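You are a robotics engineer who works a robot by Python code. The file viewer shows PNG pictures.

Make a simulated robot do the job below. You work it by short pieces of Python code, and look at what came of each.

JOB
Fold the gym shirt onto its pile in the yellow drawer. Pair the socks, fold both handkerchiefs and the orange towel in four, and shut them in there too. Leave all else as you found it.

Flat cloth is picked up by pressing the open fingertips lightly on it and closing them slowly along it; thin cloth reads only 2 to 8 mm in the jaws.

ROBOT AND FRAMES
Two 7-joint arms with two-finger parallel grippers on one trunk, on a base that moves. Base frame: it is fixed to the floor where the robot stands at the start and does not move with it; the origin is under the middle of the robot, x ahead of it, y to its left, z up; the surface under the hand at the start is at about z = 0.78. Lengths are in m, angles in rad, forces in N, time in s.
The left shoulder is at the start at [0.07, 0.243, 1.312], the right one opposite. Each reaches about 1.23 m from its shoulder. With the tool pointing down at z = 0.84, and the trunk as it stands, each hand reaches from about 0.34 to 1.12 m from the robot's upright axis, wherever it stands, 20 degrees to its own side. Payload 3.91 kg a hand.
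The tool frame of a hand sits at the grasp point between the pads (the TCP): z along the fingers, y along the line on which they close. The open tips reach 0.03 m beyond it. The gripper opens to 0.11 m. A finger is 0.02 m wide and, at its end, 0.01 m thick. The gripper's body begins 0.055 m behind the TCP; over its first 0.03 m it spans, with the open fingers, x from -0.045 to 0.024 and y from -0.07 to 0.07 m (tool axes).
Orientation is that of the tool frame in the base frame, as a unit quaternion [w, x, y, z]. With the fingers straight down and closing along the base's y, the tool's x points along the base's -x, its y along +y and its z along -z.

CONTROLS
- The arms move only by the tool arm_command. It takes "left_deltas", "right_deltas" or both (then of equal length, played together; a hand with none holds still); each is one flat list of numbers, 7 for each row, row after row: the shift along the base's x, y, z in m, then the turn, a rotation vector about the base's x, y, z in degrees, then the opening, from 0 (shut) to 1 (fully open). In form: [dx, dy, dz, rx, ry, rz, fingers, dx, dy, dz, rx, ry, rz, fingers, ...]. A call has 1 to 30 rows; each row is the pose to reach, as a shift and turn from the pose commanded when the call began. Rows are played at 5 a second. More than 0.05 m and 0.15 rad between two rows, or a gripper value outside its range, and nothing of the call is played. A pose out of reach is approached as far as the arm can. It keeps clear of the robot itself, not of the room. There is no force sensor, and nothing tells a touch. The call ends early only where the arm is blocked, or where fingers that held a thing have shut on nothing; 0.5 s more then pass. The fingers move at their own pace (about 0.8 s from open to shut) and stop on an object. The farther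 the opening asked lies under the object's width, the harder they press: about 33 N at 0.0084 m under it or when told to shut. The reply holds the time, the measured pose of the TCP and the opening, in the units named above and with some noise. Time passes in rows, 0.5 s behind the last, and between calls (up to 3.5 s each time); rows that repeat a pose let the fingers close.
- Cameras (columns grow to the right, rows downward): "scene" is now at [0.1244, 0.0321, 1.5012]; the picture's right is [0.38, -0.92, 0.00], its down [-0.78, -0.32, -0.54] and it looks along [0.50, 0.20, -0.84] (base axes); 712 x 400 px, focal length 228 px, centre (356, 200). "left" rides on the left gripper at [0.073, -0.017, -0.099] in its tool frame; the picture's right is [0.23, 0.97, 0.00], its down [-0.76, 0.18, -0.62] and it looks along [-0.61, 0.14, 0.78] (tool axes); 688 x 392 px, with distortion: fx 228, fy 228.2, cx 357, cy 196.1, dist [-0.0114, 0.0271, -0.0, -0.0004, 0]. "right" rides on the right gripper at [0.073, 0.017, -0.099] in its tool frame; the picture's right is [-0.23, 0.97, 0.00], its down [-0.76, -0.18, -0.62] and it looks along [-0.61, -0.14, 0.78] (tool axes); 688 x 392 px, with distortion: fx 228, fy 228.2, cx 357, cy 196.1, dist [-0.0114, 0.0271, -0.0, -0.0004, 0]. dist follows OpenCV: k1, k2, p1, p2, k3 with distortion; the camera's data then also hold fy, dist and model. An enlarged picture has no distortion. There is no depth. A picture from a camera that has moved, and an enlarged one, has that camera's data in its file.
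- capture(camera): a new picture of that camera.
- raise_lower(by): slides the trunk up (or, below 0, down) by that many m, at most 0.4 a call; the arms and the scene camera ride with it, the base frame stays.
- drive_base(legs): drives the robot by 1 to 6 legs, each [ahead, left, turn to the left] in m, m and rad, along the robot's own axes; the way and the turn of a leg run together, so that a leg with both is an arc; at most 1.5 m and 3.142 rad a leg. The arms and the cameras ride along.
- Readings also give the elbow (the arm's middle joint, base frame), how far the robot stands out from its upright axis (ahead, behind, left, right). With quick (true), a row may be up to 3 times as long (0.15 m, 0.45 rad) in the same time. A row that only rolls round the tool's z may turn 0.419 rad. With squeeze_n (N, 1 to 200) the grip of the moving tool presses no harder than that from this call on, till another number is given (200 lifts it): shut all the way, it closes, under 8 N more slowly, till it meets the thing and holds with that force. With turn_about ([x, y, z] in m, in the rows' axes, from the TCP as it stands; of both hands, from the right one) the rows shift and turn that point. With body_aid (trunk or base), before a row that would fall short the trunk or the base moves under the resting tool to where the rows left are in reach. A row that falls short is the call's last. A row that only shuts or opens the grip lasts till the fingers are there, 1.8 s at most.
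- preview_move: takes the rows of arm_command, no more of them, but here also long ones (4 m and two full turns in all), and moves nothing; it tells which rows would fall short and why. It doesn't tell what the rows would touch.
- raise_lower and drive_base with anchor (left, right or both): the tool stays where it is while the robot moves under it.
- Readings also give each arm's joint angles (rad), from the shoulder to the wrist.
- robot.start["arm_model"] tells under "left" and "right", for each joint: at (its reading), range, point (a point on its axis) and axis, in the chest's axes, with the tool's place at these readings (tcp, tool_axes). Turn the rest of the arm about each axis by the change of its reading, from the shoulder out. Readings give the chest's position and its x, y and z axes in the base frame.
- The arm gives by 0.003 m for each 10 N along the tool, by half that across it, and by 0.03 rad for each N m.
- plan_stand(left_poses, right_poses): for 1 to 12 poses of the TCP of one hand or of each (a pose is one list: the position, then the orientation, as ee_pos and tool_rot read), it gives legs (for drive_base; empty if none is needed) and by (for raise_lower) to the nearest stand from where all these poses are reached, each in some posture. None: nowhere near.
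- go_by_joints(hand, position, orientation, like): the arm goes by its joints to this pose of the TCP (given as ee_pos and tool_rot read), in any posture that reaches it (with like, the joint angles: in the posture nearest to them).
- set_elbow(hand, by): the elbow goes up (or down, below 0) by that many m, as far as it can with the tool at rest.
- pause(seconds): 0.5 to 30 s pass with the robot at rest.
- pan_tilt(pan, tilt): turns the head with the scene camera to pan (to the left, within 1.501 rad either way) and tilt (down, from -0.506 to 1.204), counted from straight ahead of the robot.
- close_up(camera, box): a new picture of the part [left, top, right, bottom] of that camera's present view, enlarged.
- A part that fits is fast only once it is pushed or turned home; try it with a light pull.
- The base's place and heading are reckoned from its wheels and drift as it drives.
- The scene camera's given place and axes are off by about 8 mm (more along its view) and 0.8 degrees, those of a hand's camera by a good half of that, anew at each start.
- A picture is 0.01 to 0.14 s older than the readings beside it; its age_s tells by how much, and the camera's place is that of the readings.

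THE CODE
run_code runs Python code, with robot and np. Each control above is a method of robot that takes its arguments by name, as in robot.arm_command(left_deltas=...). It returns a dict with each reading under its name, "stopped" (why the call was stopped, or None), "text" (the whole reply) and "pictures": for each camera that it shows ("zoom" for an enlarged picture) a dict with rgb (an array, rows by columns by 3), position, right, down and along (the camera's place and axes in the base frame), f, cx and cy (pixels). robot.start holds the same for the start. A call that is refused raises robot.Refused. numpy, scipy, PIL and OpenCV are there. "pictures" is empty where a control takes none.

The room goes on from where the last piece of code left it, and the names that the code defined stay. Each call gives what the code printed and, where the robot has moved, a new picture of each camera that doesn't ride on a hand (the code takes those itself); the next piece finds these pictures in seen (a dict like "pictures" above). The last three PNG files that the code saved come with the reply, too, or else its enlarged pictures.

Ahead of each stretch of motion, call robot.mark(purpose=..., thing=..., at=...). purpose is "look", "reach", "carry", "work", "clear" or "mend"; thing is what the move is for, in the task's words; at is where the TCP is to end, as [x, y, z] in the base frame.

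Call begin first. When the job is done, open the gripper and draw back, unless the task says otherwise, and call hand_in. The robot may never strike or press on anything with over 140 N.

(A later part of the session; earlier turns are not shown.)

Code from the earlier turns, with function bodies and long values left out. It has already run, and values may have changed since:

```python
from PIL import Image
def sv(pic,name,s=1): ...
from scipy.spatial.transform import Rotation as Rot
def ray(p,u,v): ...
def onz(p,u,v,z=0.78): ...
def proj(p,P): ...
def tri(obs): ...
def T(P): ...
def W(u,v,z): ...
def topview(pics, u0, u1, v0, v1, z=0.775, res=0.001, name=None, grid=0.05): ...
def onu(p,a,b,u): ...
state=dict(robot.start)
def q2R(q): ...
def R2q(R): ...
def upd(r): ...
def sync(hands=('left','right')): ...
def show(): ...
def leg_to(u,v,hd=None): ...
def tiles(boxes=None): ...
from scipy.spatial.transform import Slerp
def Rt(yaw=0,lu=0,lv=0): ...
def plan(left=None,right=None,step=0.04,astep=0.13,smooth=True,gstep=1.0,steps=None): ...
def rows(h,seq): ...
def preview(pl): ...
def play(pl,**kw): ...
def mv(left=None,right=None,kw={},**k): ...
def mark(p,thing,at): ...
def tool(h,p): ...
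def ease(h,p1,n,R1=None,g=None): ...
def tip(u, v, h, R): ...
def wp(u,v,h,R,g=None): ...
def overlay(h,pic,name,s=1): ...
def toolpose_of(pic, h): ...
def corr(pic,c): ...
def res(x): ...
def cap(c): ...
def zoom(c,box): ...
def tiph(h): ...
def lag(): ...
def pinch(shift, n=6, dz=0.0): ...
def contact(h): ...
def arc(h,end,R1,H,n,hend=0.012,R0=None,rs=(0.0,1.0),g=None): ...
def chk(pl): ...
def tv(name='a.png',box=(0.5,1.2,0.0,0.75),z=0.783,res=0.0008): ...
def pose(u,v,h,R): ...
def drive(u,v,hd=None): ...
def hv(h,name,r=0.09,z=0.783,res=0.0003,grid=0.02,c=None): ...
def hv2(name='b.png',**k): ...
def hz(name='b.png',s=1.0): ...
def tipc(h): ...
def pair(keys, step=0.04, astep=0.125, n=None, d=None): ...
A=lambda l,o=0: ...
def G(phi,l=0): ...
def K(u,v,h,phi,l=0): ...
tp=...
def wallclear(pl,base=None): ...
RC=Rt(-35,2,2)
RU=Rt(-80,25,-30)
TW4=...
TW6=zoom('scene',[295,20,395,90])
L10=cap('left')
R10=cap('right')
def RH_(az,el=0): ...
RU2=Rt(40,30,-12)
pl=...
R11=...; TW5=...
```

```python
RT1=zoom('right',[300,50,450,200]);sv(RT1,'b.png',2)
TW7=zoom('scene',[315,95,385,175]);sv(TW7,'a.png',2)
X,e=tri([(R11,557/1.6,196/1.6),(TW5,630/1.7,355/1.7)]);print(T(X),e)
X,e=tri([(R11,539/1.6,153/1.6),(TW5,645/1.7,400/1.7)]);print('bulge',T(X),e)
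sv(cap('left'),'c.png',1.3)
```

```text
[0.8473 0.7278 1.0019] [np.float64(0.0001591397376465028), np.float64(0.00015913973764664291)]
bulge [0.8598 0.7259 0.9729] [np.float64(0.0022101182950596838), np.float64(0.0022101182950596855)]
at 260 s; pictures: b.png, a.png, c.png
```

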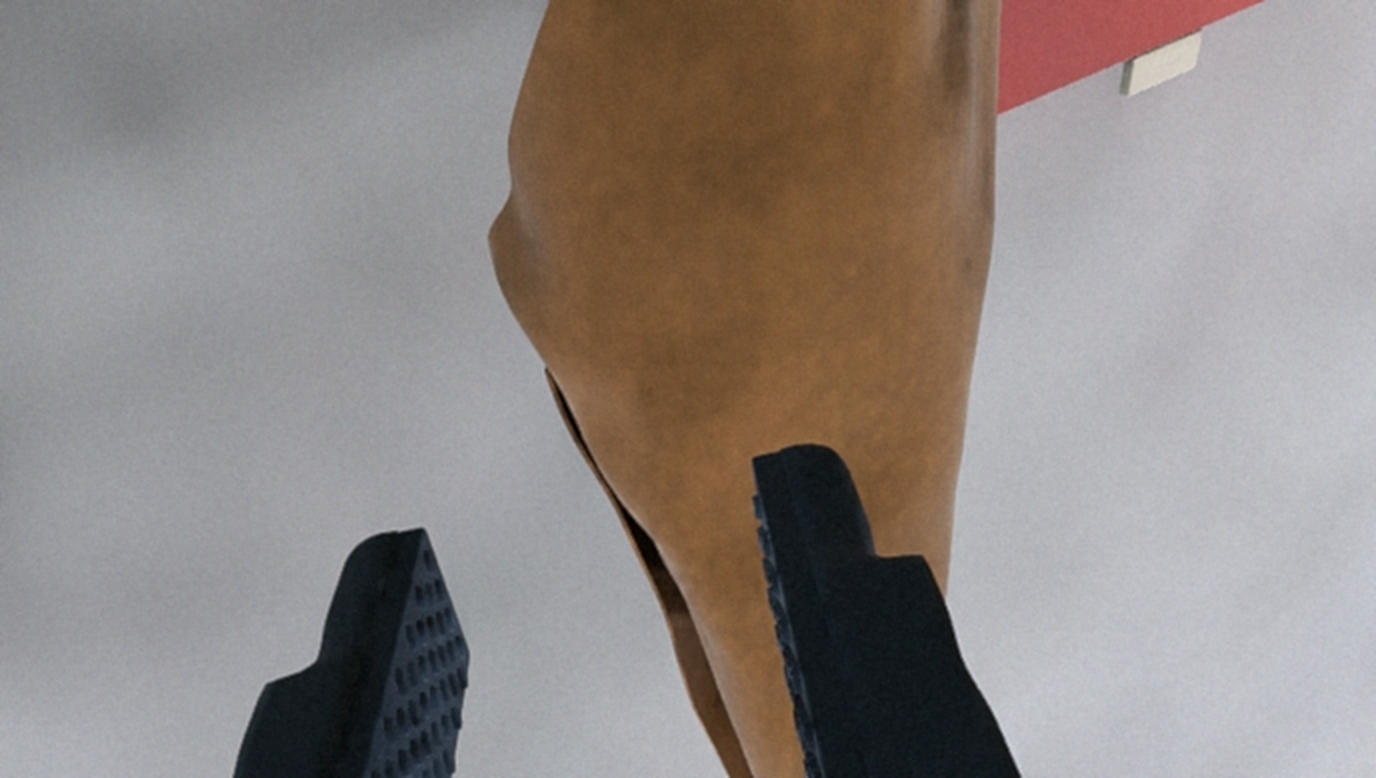

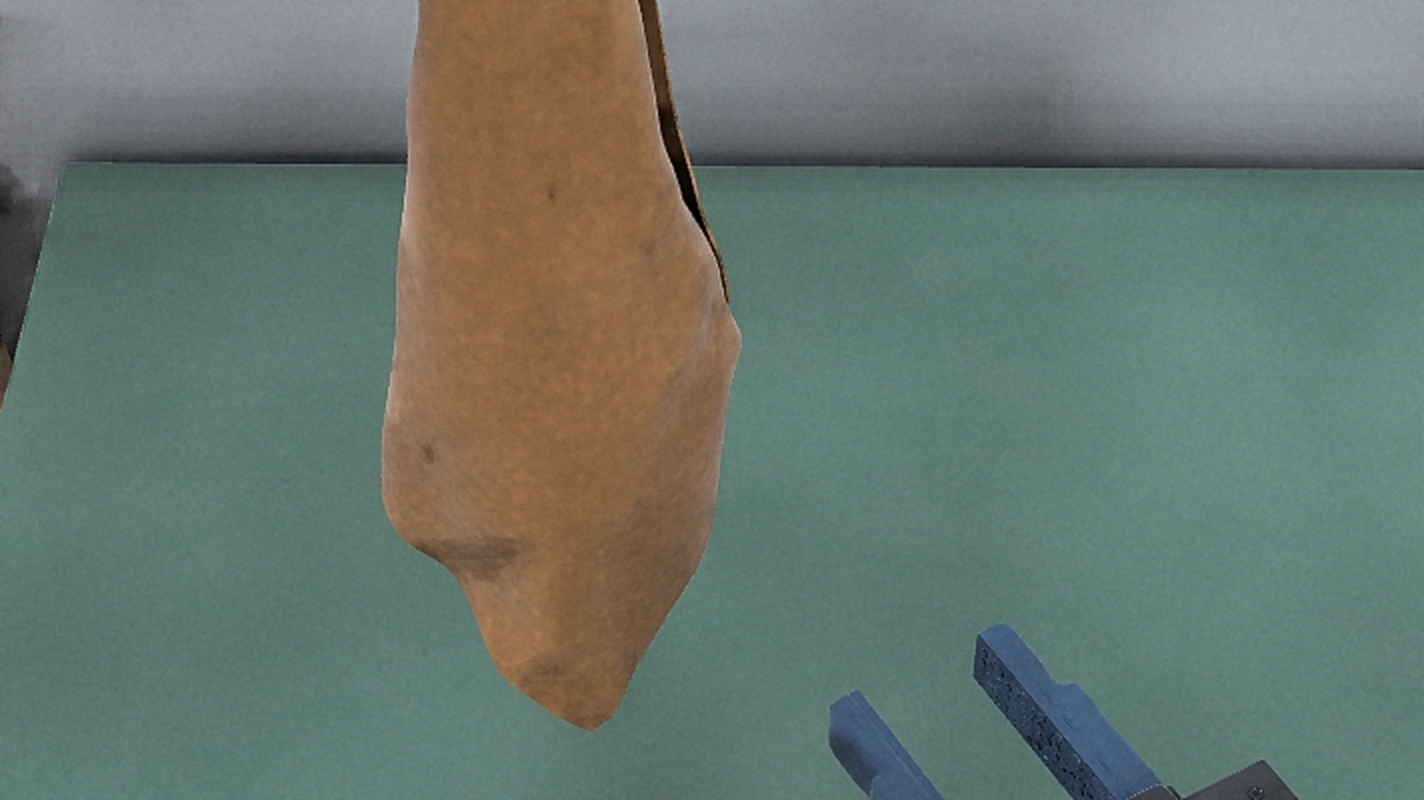

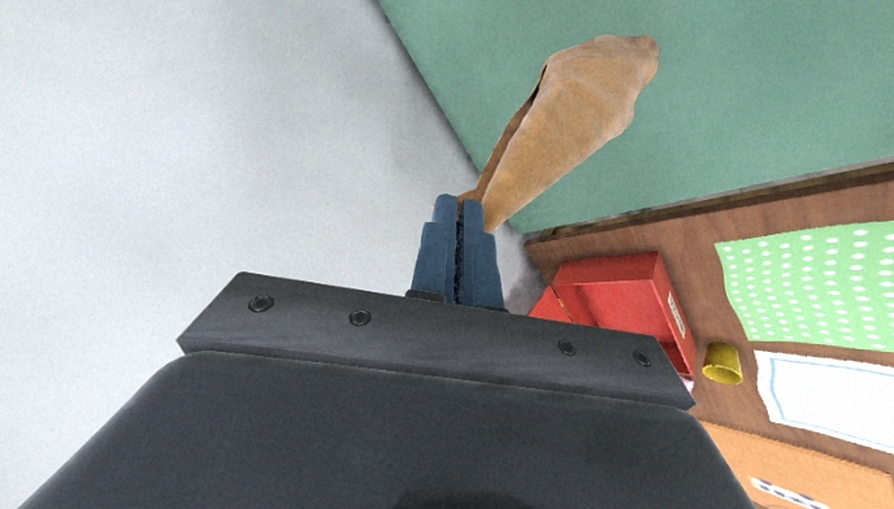

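```python
def RB(az,el): return Rot.from_rotvec([0,0,np.radians(az)])*Rt(90,90+el)
RU3=Rt(-30,40,-20)
pl=plan(left=[tp(0.83,0.76,0.62,RU3)],right=[tp(0.755,0.685,0.30,RB(30,40),0.04)],astep=0.11)
if chk(pl):
    mark('reach','orange towel, second corner',tp(0.755,0.685,0.30,RB(30,40))[0]);play(pl);show()
    TW5=zoom('scene',[290,40,420,140]);sv(TW5,'a.png',1.8);R11=cap('right');sv(R11,'b.png',1.6)
```

```text
left max step 0.009132904625801658 0.07637049419216041
right max step 0.005723125057375499 0.10550265905940019
preview 16 rows: every row is in reach
left tcp [0.8121 0.7698 1.421 ] cmd [0.8111 0.7694 1.4213] open 0.0017 elbow [0.6823 1.2797 1.336 ] q [ 1.58  0.69 -1.02  2.23  1.24 -1.62  0.94]
right tcp [0.7358 0.6748 1.0608] cmd [0.7351 0.6735 1.0607] open 0.0388 elbow [0.3736 0.1608 0.896 ] q [ 0.28  0.68 -1.    2.2  -1.87 -0.77  0.63]
base [0.1661 0.7265] -0.5681670923324823 chest z 1.3147 t 264.4 stopped None
at 265 s; pictures: scene, a.png, b.png
```

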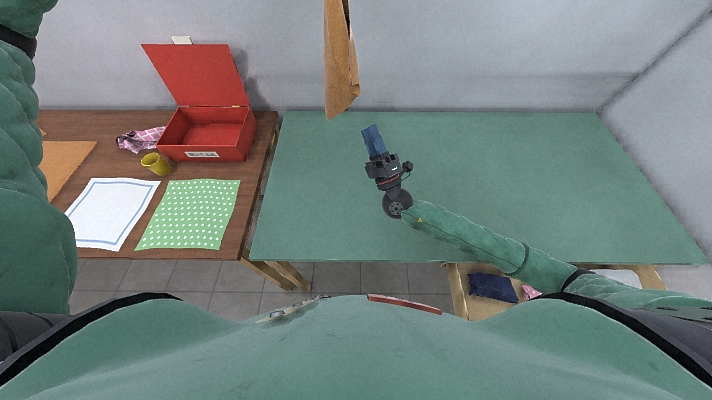

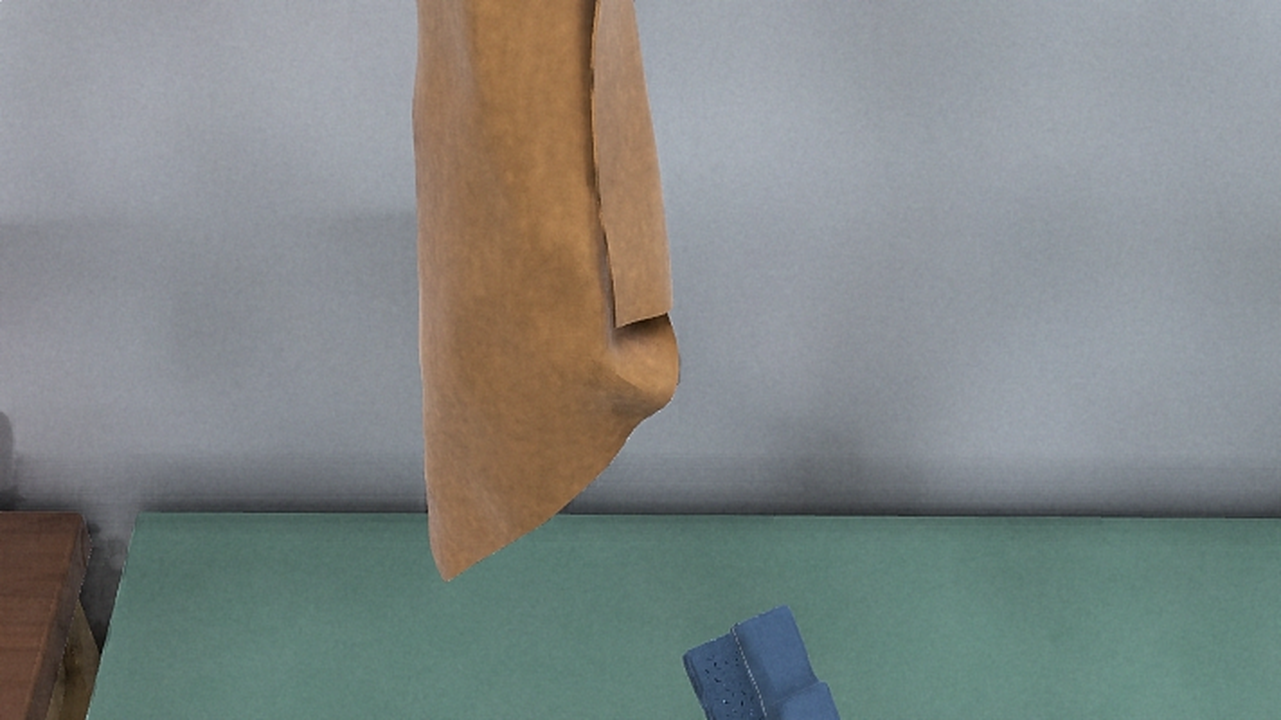

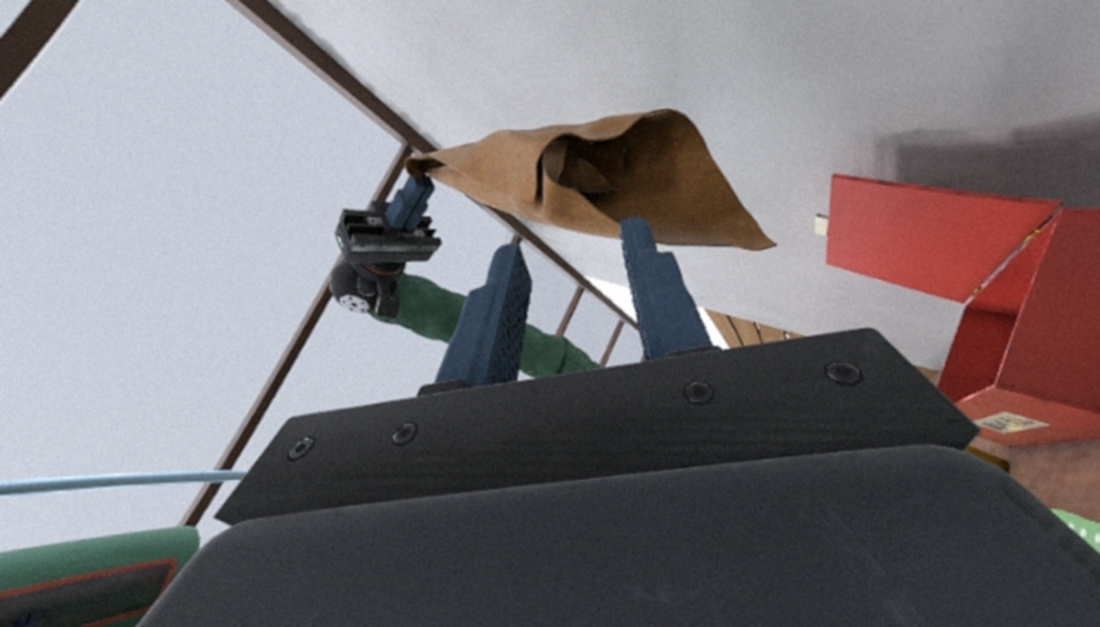

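```python
RT1=zoom('right',[295,55,495,170]);sv(RT1,'b.png',2)
TW7=zoom('scene',[310,65,400,125]);sv(TW7,'a.png',1.8);sv(cap('left'),'c.png',1.5)
```

```text
at 265 s; pictures: b.png, a.png, c.png
```

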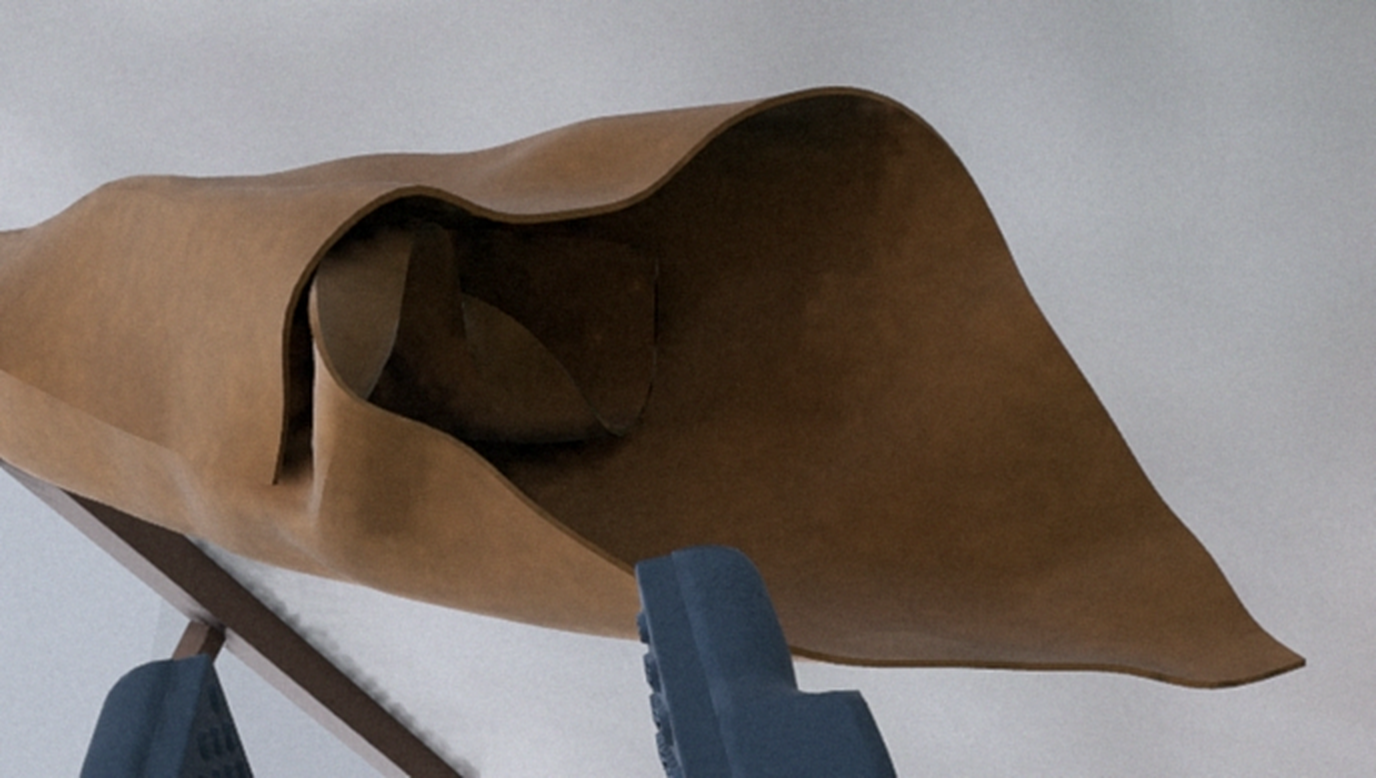

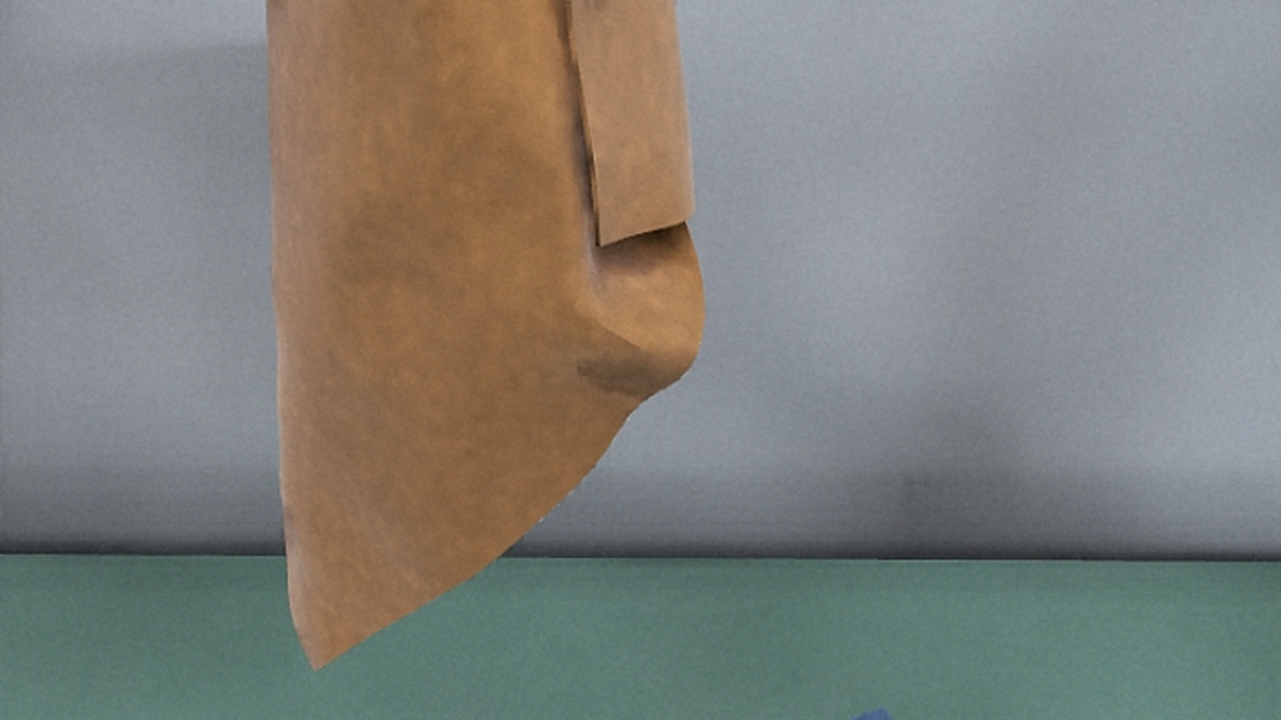

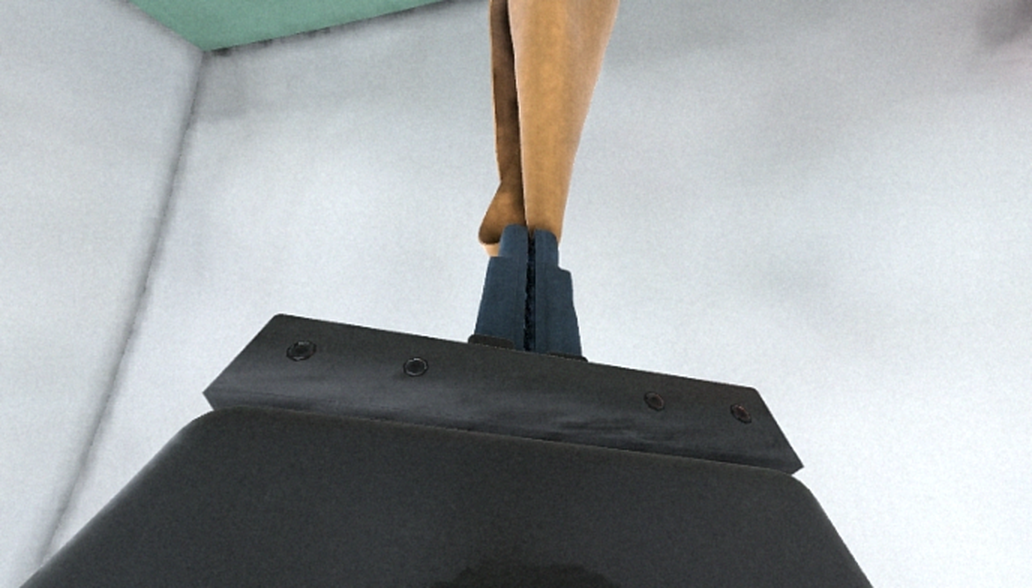

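```python
Ca,e=tri([(RT1,275/2,485/2),(TW7,600/1.8,245/1.8)]);print('Ca',T(Ca),e)
Cd,e=tri([(RT1,1305/2,662/2),(TW7,317/1.8,668/1.8)]);print('Cd',T(Cd),e)
apex=tool('left',(0,0,0.03));print('apex',T(apex),np.linalg.norm(Ca-apex),np.linalg.norm(Cd-apex))
def edge3d(pic,pts,C0,apex,k=2,Lp=None):
    Lp=Lp or np.linalg.norm(C0-apex);out=[C0];s=0;ss=[0]
    for a,b in pts:
        o,d=ray(pic,a/k,b/k);P=out[-1]
        for it in range(20):
            s1=s+np.linalg.norm(P-out[-1]);Rr=np.sqrt(Lp**2+max(0,s1-0.015)**2*0.9)
            bb=d@(o-apex);disc=bb*bb-((o-apex)@(o-apex)-Rr*Rr);P=o+d*(-bb-np.sqrt(max(0,disc)))
        s=s1;out.append(P);ss.append(s)
    return np.array(out),ss
E2,ss=edge3d(RT1,[(283,400),(292,300),(335,235),(415,190),(470,208),(520,218),(580,214),(640,200),(700,145)],Ca,apex)
for P,s_ in zip(E2,ss): print(round(s_,3),T(P))
X,e=tri([(RT1,365/2,400/2),(TW7,690/1.8,368/1.8)]);print('bulge',T(X),e)
```

```text
Ca [0.801  0.7268 1.1668] [np.float64(0.00031983670194298393), np.float64(0.0003198367019430322)]
Cd [0.8337 0.798  1.036 ] [np.float64(2.9009662542257595e-05), np.float64(2.900966254221384e-05)]
apex [0.831  0.7604 1.3997] 0.23723646529153758 0.36560848611637614
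0 [0.801  0.7268 1.1668]
0.012 [0.8118 0.7209 1.1665]
0.027 [0.8243 0.714  1.1668]
0.039 [0.8366 0.7147 1.1658]
0.056 [0.8514 0.7221 1.1633]
0.066 [0.8561 0.7312 1.1606]
0.076 [0.8614 0.7395 1.1582]
0.089 [0.8702 0.7486 1.1556]
0.103 [0.8808 0.7574 1.1531]
0.12 [0.8969 0.7625 1.1508]
bulge [0.805  0.709  1.1366] [np.float64(0.0005744975370013846), np.float64(0.000574497537001183)]
at 265 s; pictures: none, as the robot has not moved
```

```python
RU4=Rot.from_rotvec([0,0,np.radians(-69)])*RU3
pl=plan(left=[tp(0.83,0.76,0.62,RU4)],right=[tp(0.812,0.655,0.315,RB(80,42),0.036)],astep=0.085)
if chk(pl):
    mark('reach','orange towel, lower edge',tp(0.812,0.655,0.315,RB(80,42))[0]);play(pl);show()
    TW7=zoom('scene',[300,55,420,135]);sv(TW7,'a.png',1.8);R11=cap('right');RT1=zoom('right',[280,55,500,180]);sv(RT1,'b.png',2)
```

```text
left max step 0.001594228826108347 0.08028514559173933
right max step 0.005646184124919503 0.05822117566503441
preview 15 rows: every row is in reach
left tcp [0.8329 0.7816 1.4208] cmd [0.832  0.781  1.4213] open 0.0017 elbow [0.6786 1.2813 1.256 ] q [ 1.38  0.68 -0.82  1.95  1.96 -1.48 -0.39]
right tcp [0.8075 0.6333 1.0751] cmd [0.8081 0.633  1.0749] open 0.0358 elbow [0.516  0.0845 1.068 ] q [ 0.84  0.88 -1.4   1.94 -2.44 -0.98  1.96]
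base [0.1661 0.7265] -0.5681670923324823 chest z 1.3145 t 268.2 stopped None
at 269 s; pictures: scene, a.png, b.png
```

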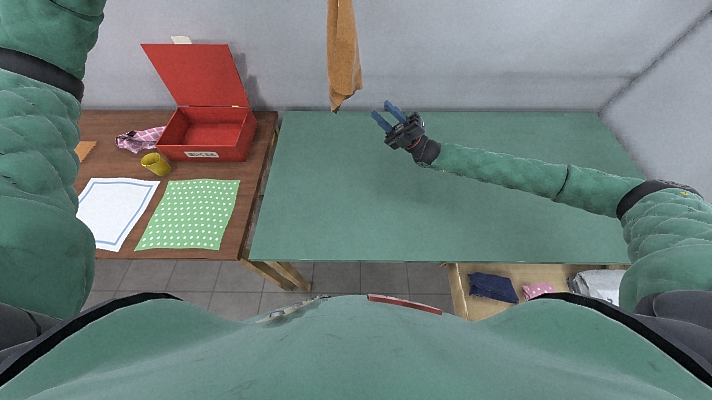

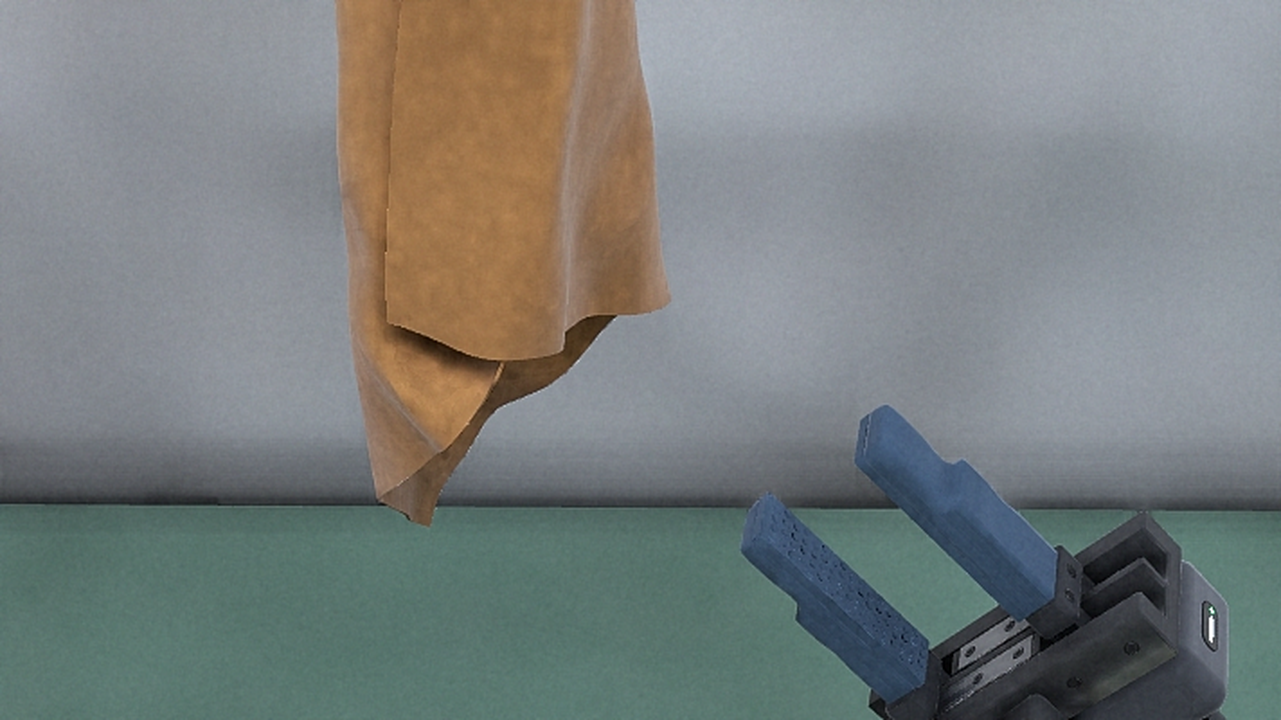

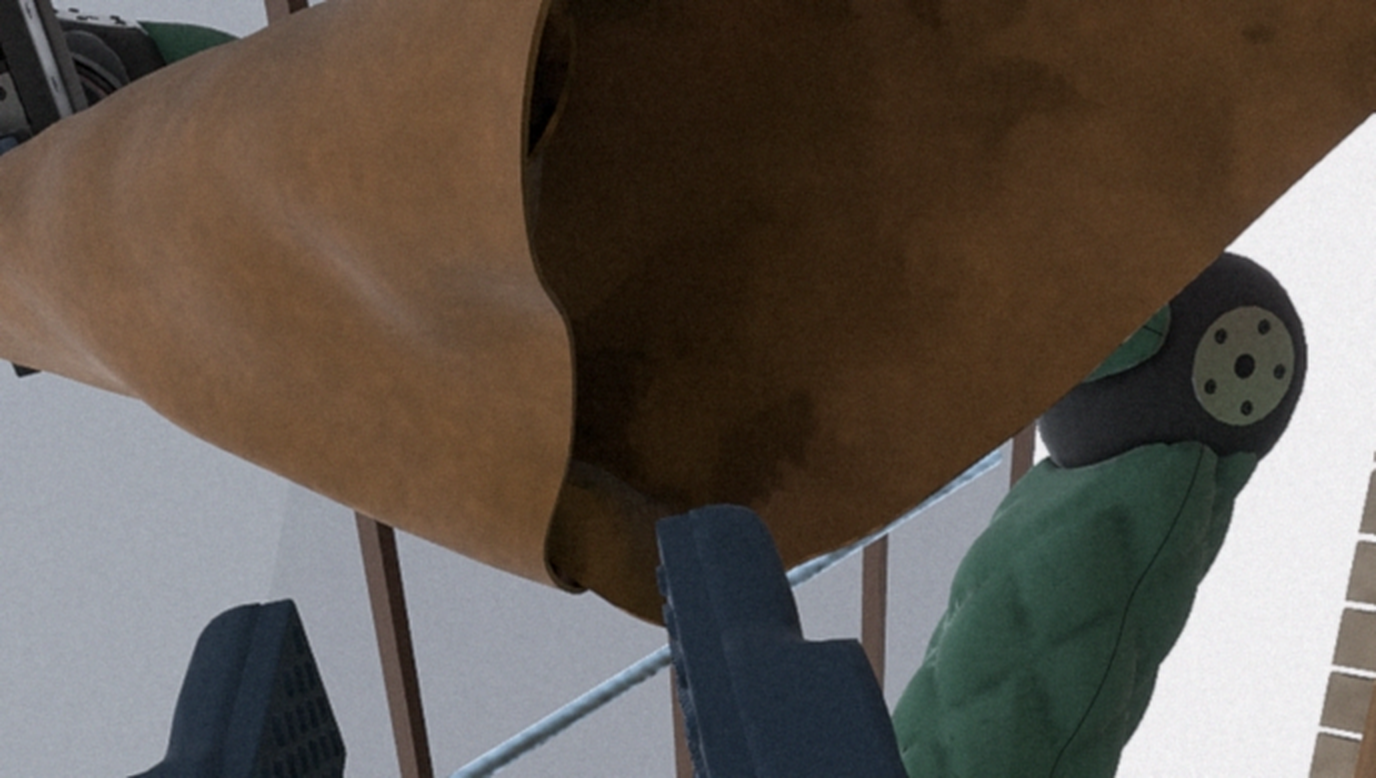

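```python
sc_pts=np.array([(387,322),(425,336),(470,357),(500,361),(535,358),(563,349),(564,340),(567,330),(590,316),(640,314),(671,300)])/1.8
rc=np.array([(584,591),(560,587),(548,555),(556,510),(572,450),(576,380),(570,325),(548,290),(530,240),(522,170),(526,90),(545,0)])/2
rr=np.concatenate([np.linspace(a,b,12,endpoint=False) for a,b in zip(rc[:-1],rc[1:])])
for a,b in sc_pts:
    c=[(tri([(TW7,a,b),(RT1,x_,y_)]),x_,y_) for x_,y_ in rr];c.sort(key=lambda t:t[0][1][0])
    print((int(a*1.8),int(b*1.8)),T(c[0][0][0]),round(c[0][0][1][0],4),int(c[0][1]*2),int(c[0][2]*2))
print('roll edge',T(tri([(TW7,505/1.8,364/1.8),(RT1,600/2,470/2)])[0]),tri([(TW7,505/1.8,364/1.8),(RT1,600/2,470/2)])[1])
im=np.clip((RT1['rgb']/255.)**0.55*255,0,255).astype(np.uint8);Image.fromarray(im).resize((1376,778)).save('b.png')
```

```text
(387, 322) [0.7653 0.7693 1.1797] 0.0012 584 591
(425, 336) [0.7696 0.7607 1.1725] 0.0009 584 591
(469, 357) [0.7747 0.7501 1.163 ] 0.001 584 591
(500, 361) [0.7784 0.7431 1.158 ] 0.0 584 591
(535, 358) [0.783  0.7341 1.1556] 0.0001 559 584
(563, 349) [0.7946 0.727  1.1498] 0.0 551 536
(564, 340) [0.8036 0.7268 1.1462] 0.0 562 485
(567, 330) [0.8133 0.7261 1.1424] 0.0 573 426
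(590, 316) [0.829  0.7197 1.1357] 0.0001 570 329
(640, 314) [0.8408 0.7054 1.1281] 0.0 537 260
(671, 300) [0.8606 0.6958 1.1188] 0.0 526 90
roll edge [0.8001 0.7411 1.1461] [np.float64(0.003974352211281442), np.float64(0.0039743522112814485)]
at 269 s; pictures: b.png
```

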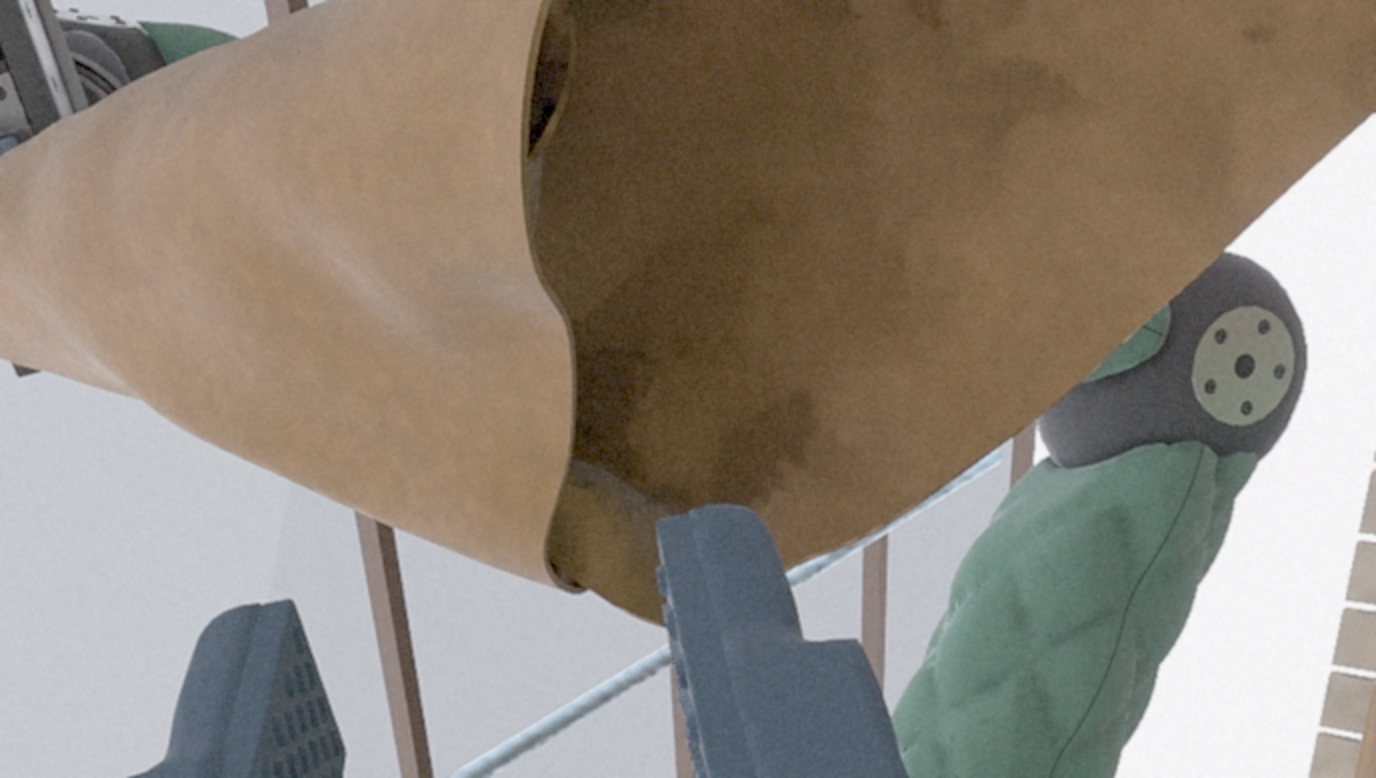

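```python
RG=RB(80,44)
pl=plan(right=[tp(0.819,0.692,0.340,RG,0.03),tp(0.8235,0.718,0.364,RG,0.03),tp(0.824,0.7245,0.3745,RG,0.03)],steps=[0.02,0.01,0.006])
if chk(pl):
    mark('reach','orange towel, lower edge',tp(0.824,0.725,0.375,RG)[0]);play(pl);lag()
    TW7=zoom('scene',[310,60,400,120]);sv(TW7,'a.png',1.8);RT1=zoom('right',[260,55,480,180]);im=np.clip((RT1['rgb']/255.)**0.6*255,0,255).astype(np.uint8);Image.fromarray(im).resize((1376,778)).save('b.png')
```

```text
right max step 0.022580696467432052 0.015182980167709116
preview 8 rows: every row is in reach
left tip z 1.3926 lag [ 1.3084  0.492  -0.2161] open 0.0017
right tip z 1.1412 lag [0.3248 0.7185 0.0398] open 0.0308
at 271 s; pictures: scene, a.png, b.png
```

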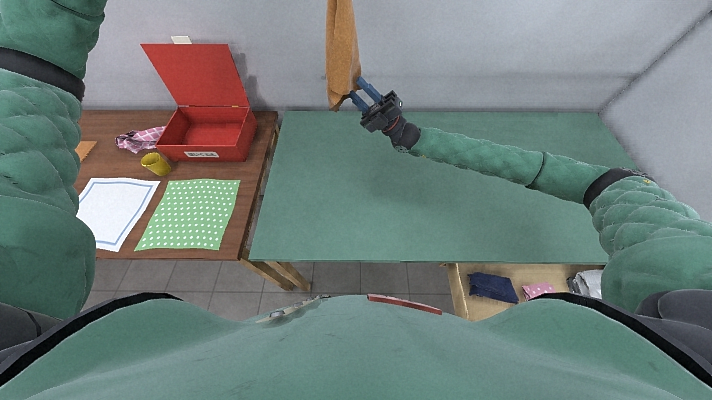

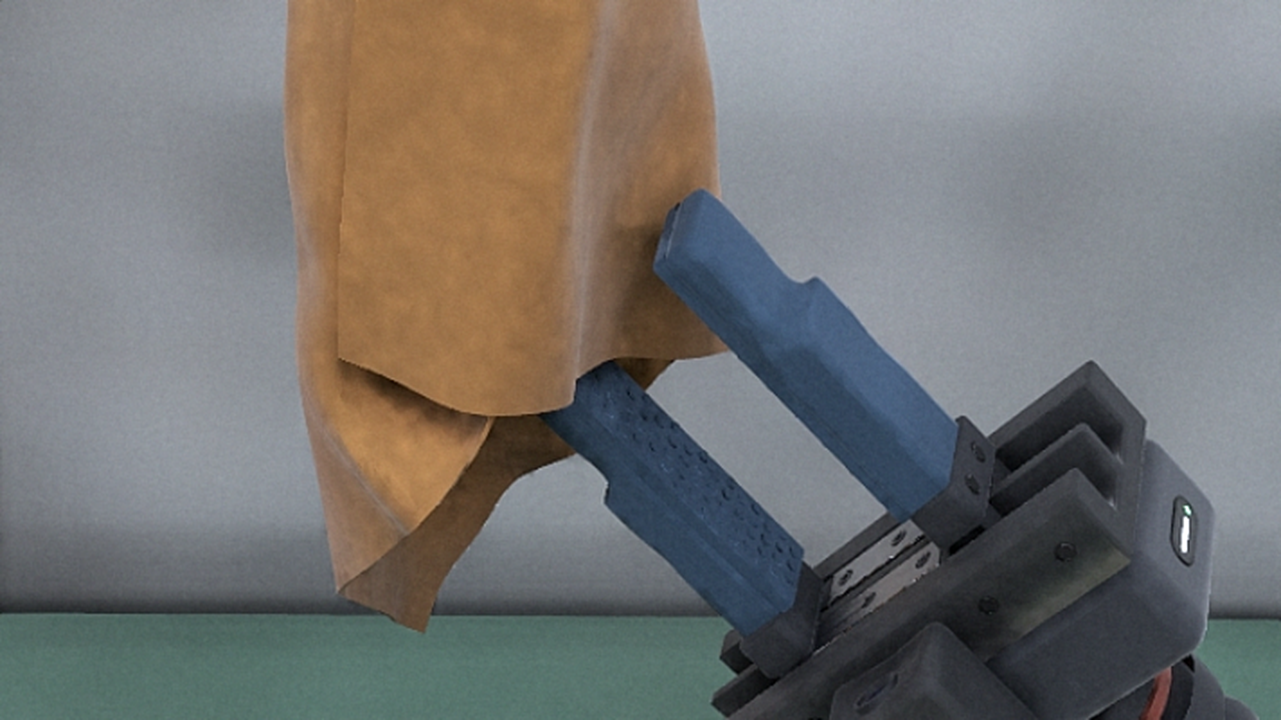

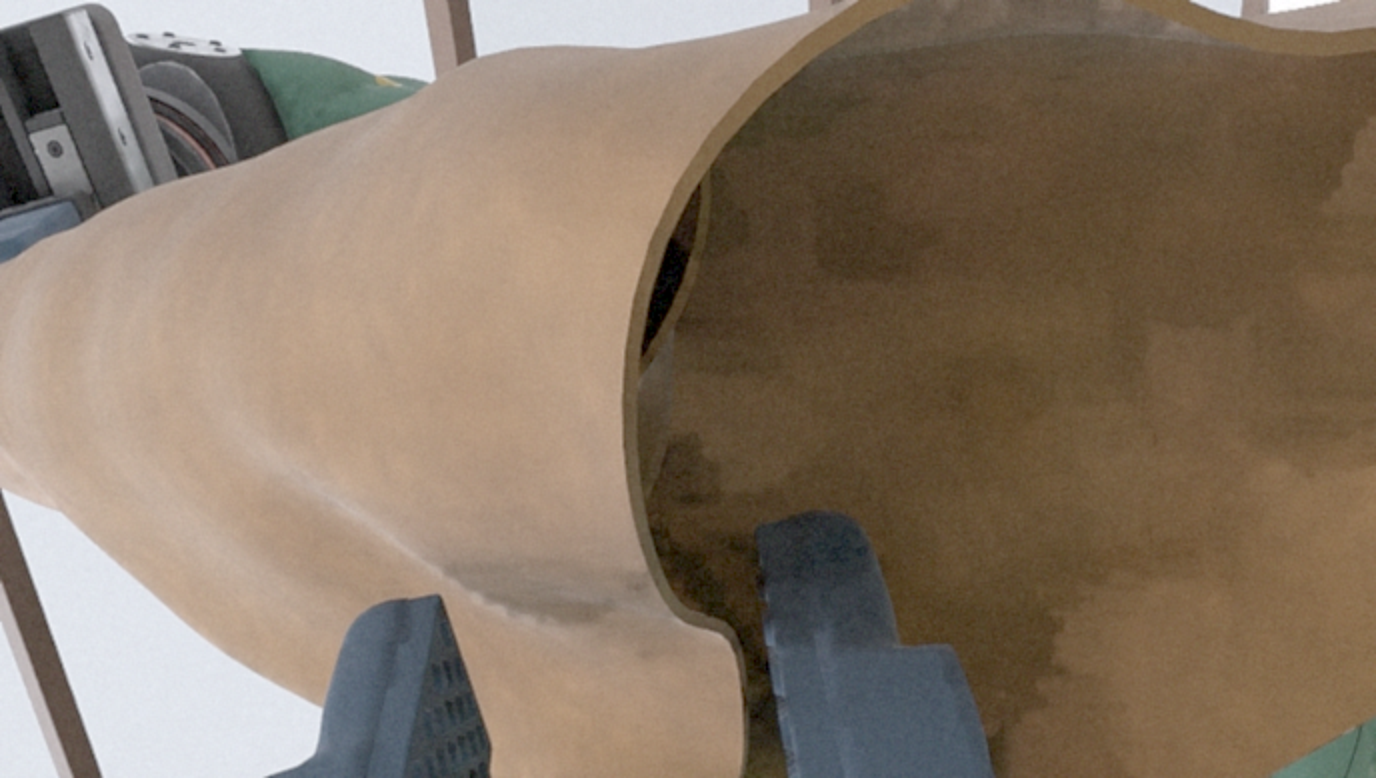

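```python
mark('work','grip the edge of the orange towel',tp(0.825,0.729,0.381,RG)[0])
pl=plan(right=[tp(0.8245,0.7275,0.380,RG,0.018),tp(0.8248,0.7285,0.381,RG,0.0)],gstep=0.06,smooth=False);pl['right'].append(pl['right'][-1]);play(pl);lag()
TW7=zoom('scene',[310,60,400,120]);sv(TW7,'a.png',1.5);RT1=zoom('right',[260,75,480,200]);im=np.clip((RT1['rgb']/255.)**0.6*255,0,255).astype(np.uint8);Image.fromarray(im).resize((1100,622)).save('b.png')
```

```text
left tip z 1.3925 lag [ 1.6629  0.5576 -0.3161] open 0.0017
right tip z 1.1581 lag [ 0.6673  0.9071 -0.0602] open 0.0019
at 274 s; pictures: scene, a.png, b.png
```

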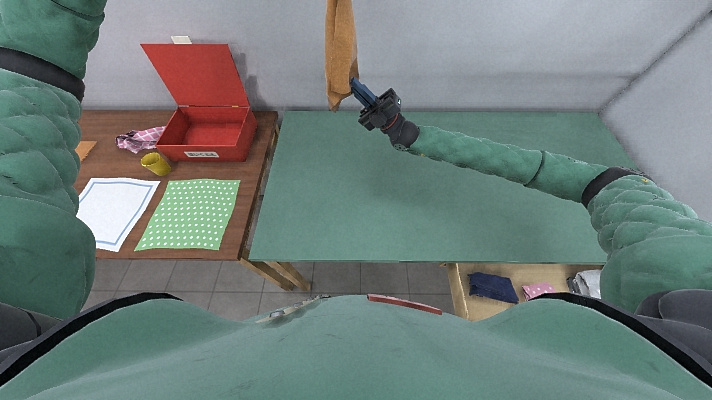

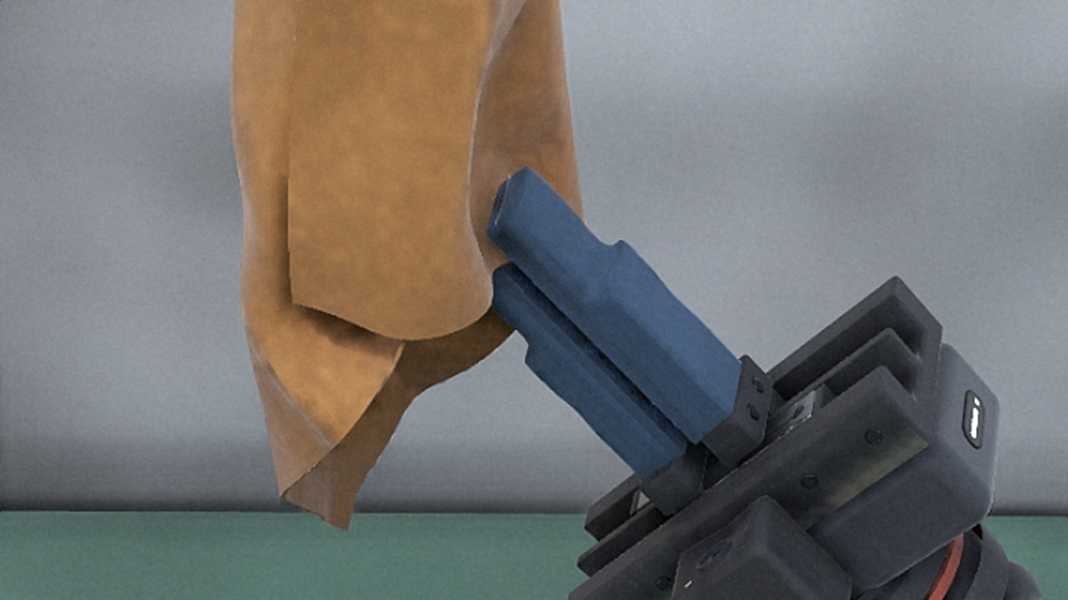

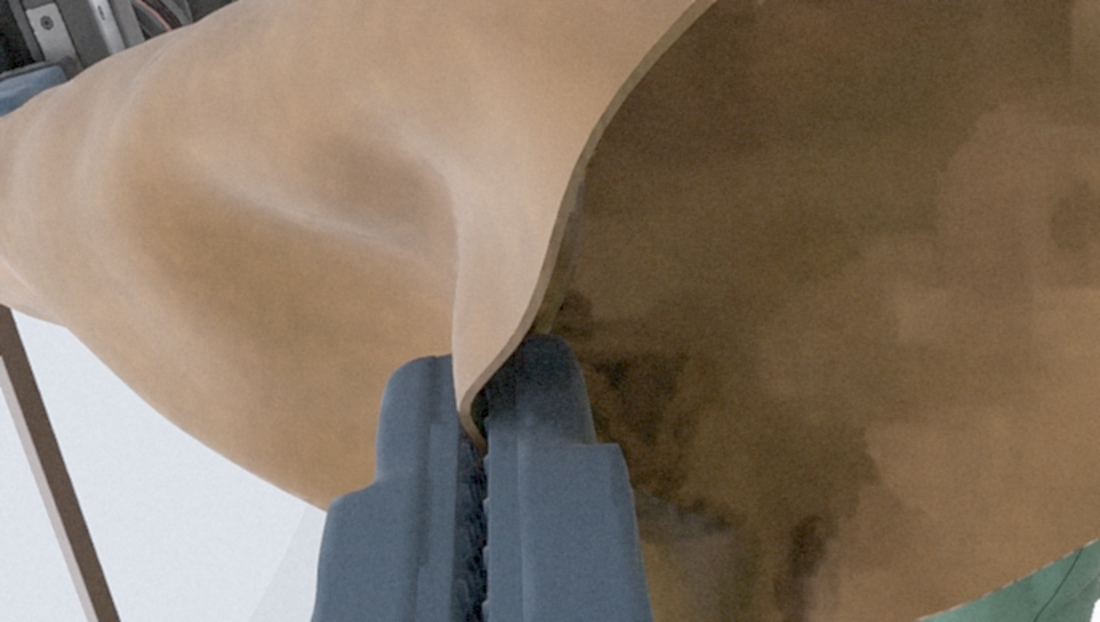

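```python
wl=[];wr=[]
a0,b0=tipc('left'),tipc('right');an0=np.degrees(np.arctan2(a0[2]-b0[2],a0[1]-b0[1]))
RUe=Rt(-92,0,-42)
for s_ in np.linspace(0,1,7)[1:]:
    an=np.radians(an0*(1-s_));b=b0+(np.array([0.83,0.56,0.37])-b0)*s_
    wl.append(tp(0.83,b[1]+0.243*np.cos(an),b[2]+0.243*np.sin(an),Slerp([0,1],Rot.concatenate([RU4,RUe]))(s_)))
    wr.append(tp(*b,RB(80+10*s_,44-59*s_)))
pl=plan(left=wl,right=wr,step=0.025)
if chk(pl):
    mark('work','spread the orange towel',wr[-1][0]);play(pl);show();lag()
    TW8=zoom('scene',[290,40,470,190]);sv(TW8,'a.png',1.8);Image.fromarray(np.hstack([cap('left')['rgb'],cap('right')['rgb']])).save('c.png')
```

```text
left max step 0.024186023243011983 0.014810052710062943
right max step 0.022610771551516622 0.12284939050544014
preview 12 rows: every row is in reach
left tcp [0.831  0.8243 1.1722] cmd [0.83   0.8231 1.1723] open 0.0017 elbow [0.5808 1.3526 1.142 ] q [ 1.04  0.86 -0.91  2.1   1.71 -1.28 -0.5 ]
right tcp [0.8306 0.5314 1.1574] cmd [0.83   0.531  1.1578] open 0.0019 elbow [0.5159 0.0335 1.443 ] q [ 2.1   1.   -2.45  2.03 -2.86 -0.68  2.66]
base [0.1661 0.7265] -0.5681670923324823 chest z 1.3136 t 277.1 stopped None
left tip z 1.1431 lag [ 1.0193  1.208  -0.0943] open 0.0017
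right tip z 1.1459 lag [ 0.5919  0.3413 -0.3646] open 0.0019
at 279 s; pictures: scene, a.png, c.png
```

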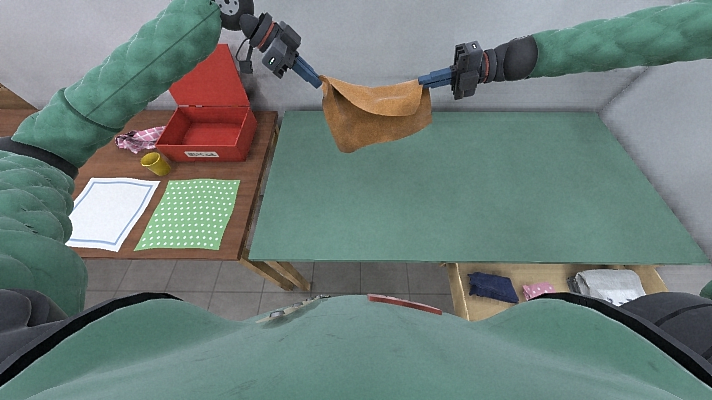

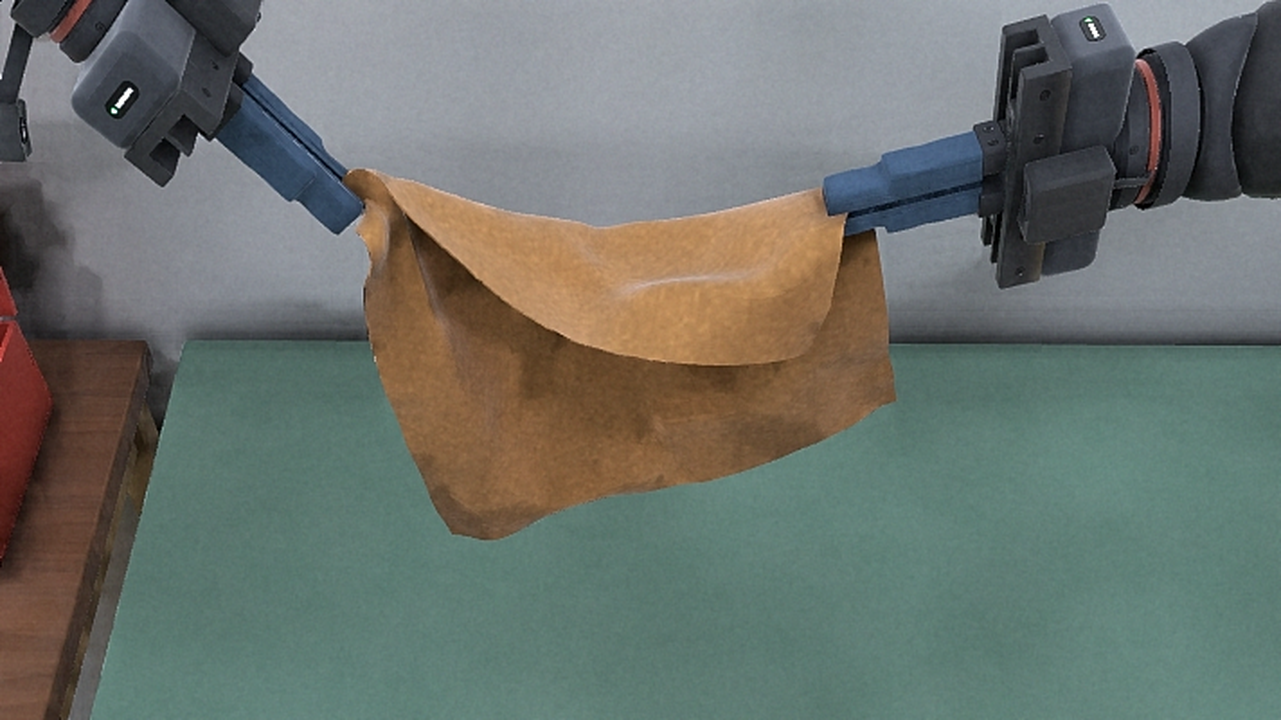

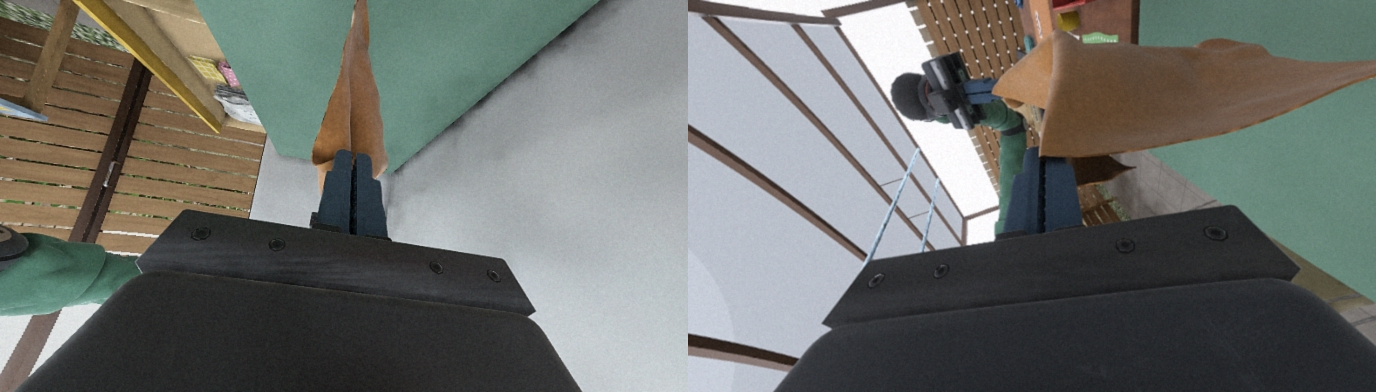

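```python
def RR_(az,el,roll): 
    R=RB(az,el);return R*Rot.from_rotvec([0,0,np.radians(roll)])
print(T(RR_(90,-15,0).apply([1,0,0])),T(RR_(90,-15,45).apply([1,0,0])))
for az,el,roll in[(90,-30,0),(90,-35,0),(90,-30,45),(90,-30,-45),(75,-30,45),(75,-30,-45)]:
    print(az,el,roll)
    preview(plan(left=[tp(0.95,0.806,0.29,RUe),tp(0.66,0.806,0.02,RUe)],right=[tp(0.95,0.556,0.29,RR_(90,-15,roll/3)),tp(0.66,0.556,0.03,RR_(az,el,roll))]))
for a,b in[(455,535),(490,541),(895,402),(700,365)]: print([T(onu(TW8,a/1.8,b/1.8,uu)) for uu in(0.80,0.83,0.86)])
```

```text
[ 1. -0.  0.] [ 0.7071 -0.183  -0.683 ]
90 -30 0
preview 22 rows: every row is in reach
90 -35 0
preview 22 rows: every row is in reach
90 -30 45
preview 22 rows: every row is in reach
90 -30 -45
preview 22 rows: every row is in reach
75 -30 45
preview 22 rows: every row is in reach
75 -30 -45
preview 22 rows: every row is in reach
[array([0.8   , 0.7636, 0.9408]), array([0.83  , 0.7663, 0.9073]), array([0.86  , 0.7689, 0.8738])]
[array([0.8   , 0.7405, 0.9345]), array([0.83  , 0.7418, 0.9007]), array([0.86  , 0.743 , 0.8668])]
[array([0.8   , 0.5018, 1.0498]), array([0.83  , 0.4887, 1.0228]), array([0.86  , 0.4756, 0.9959])]
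[array([0.8   , 0.6187, 1.0776]), array([0.83  , 0.6126, 1.0523]), array([0.86  , 0.6065, 1.0271])]
at 279 s; pictures: scene
```

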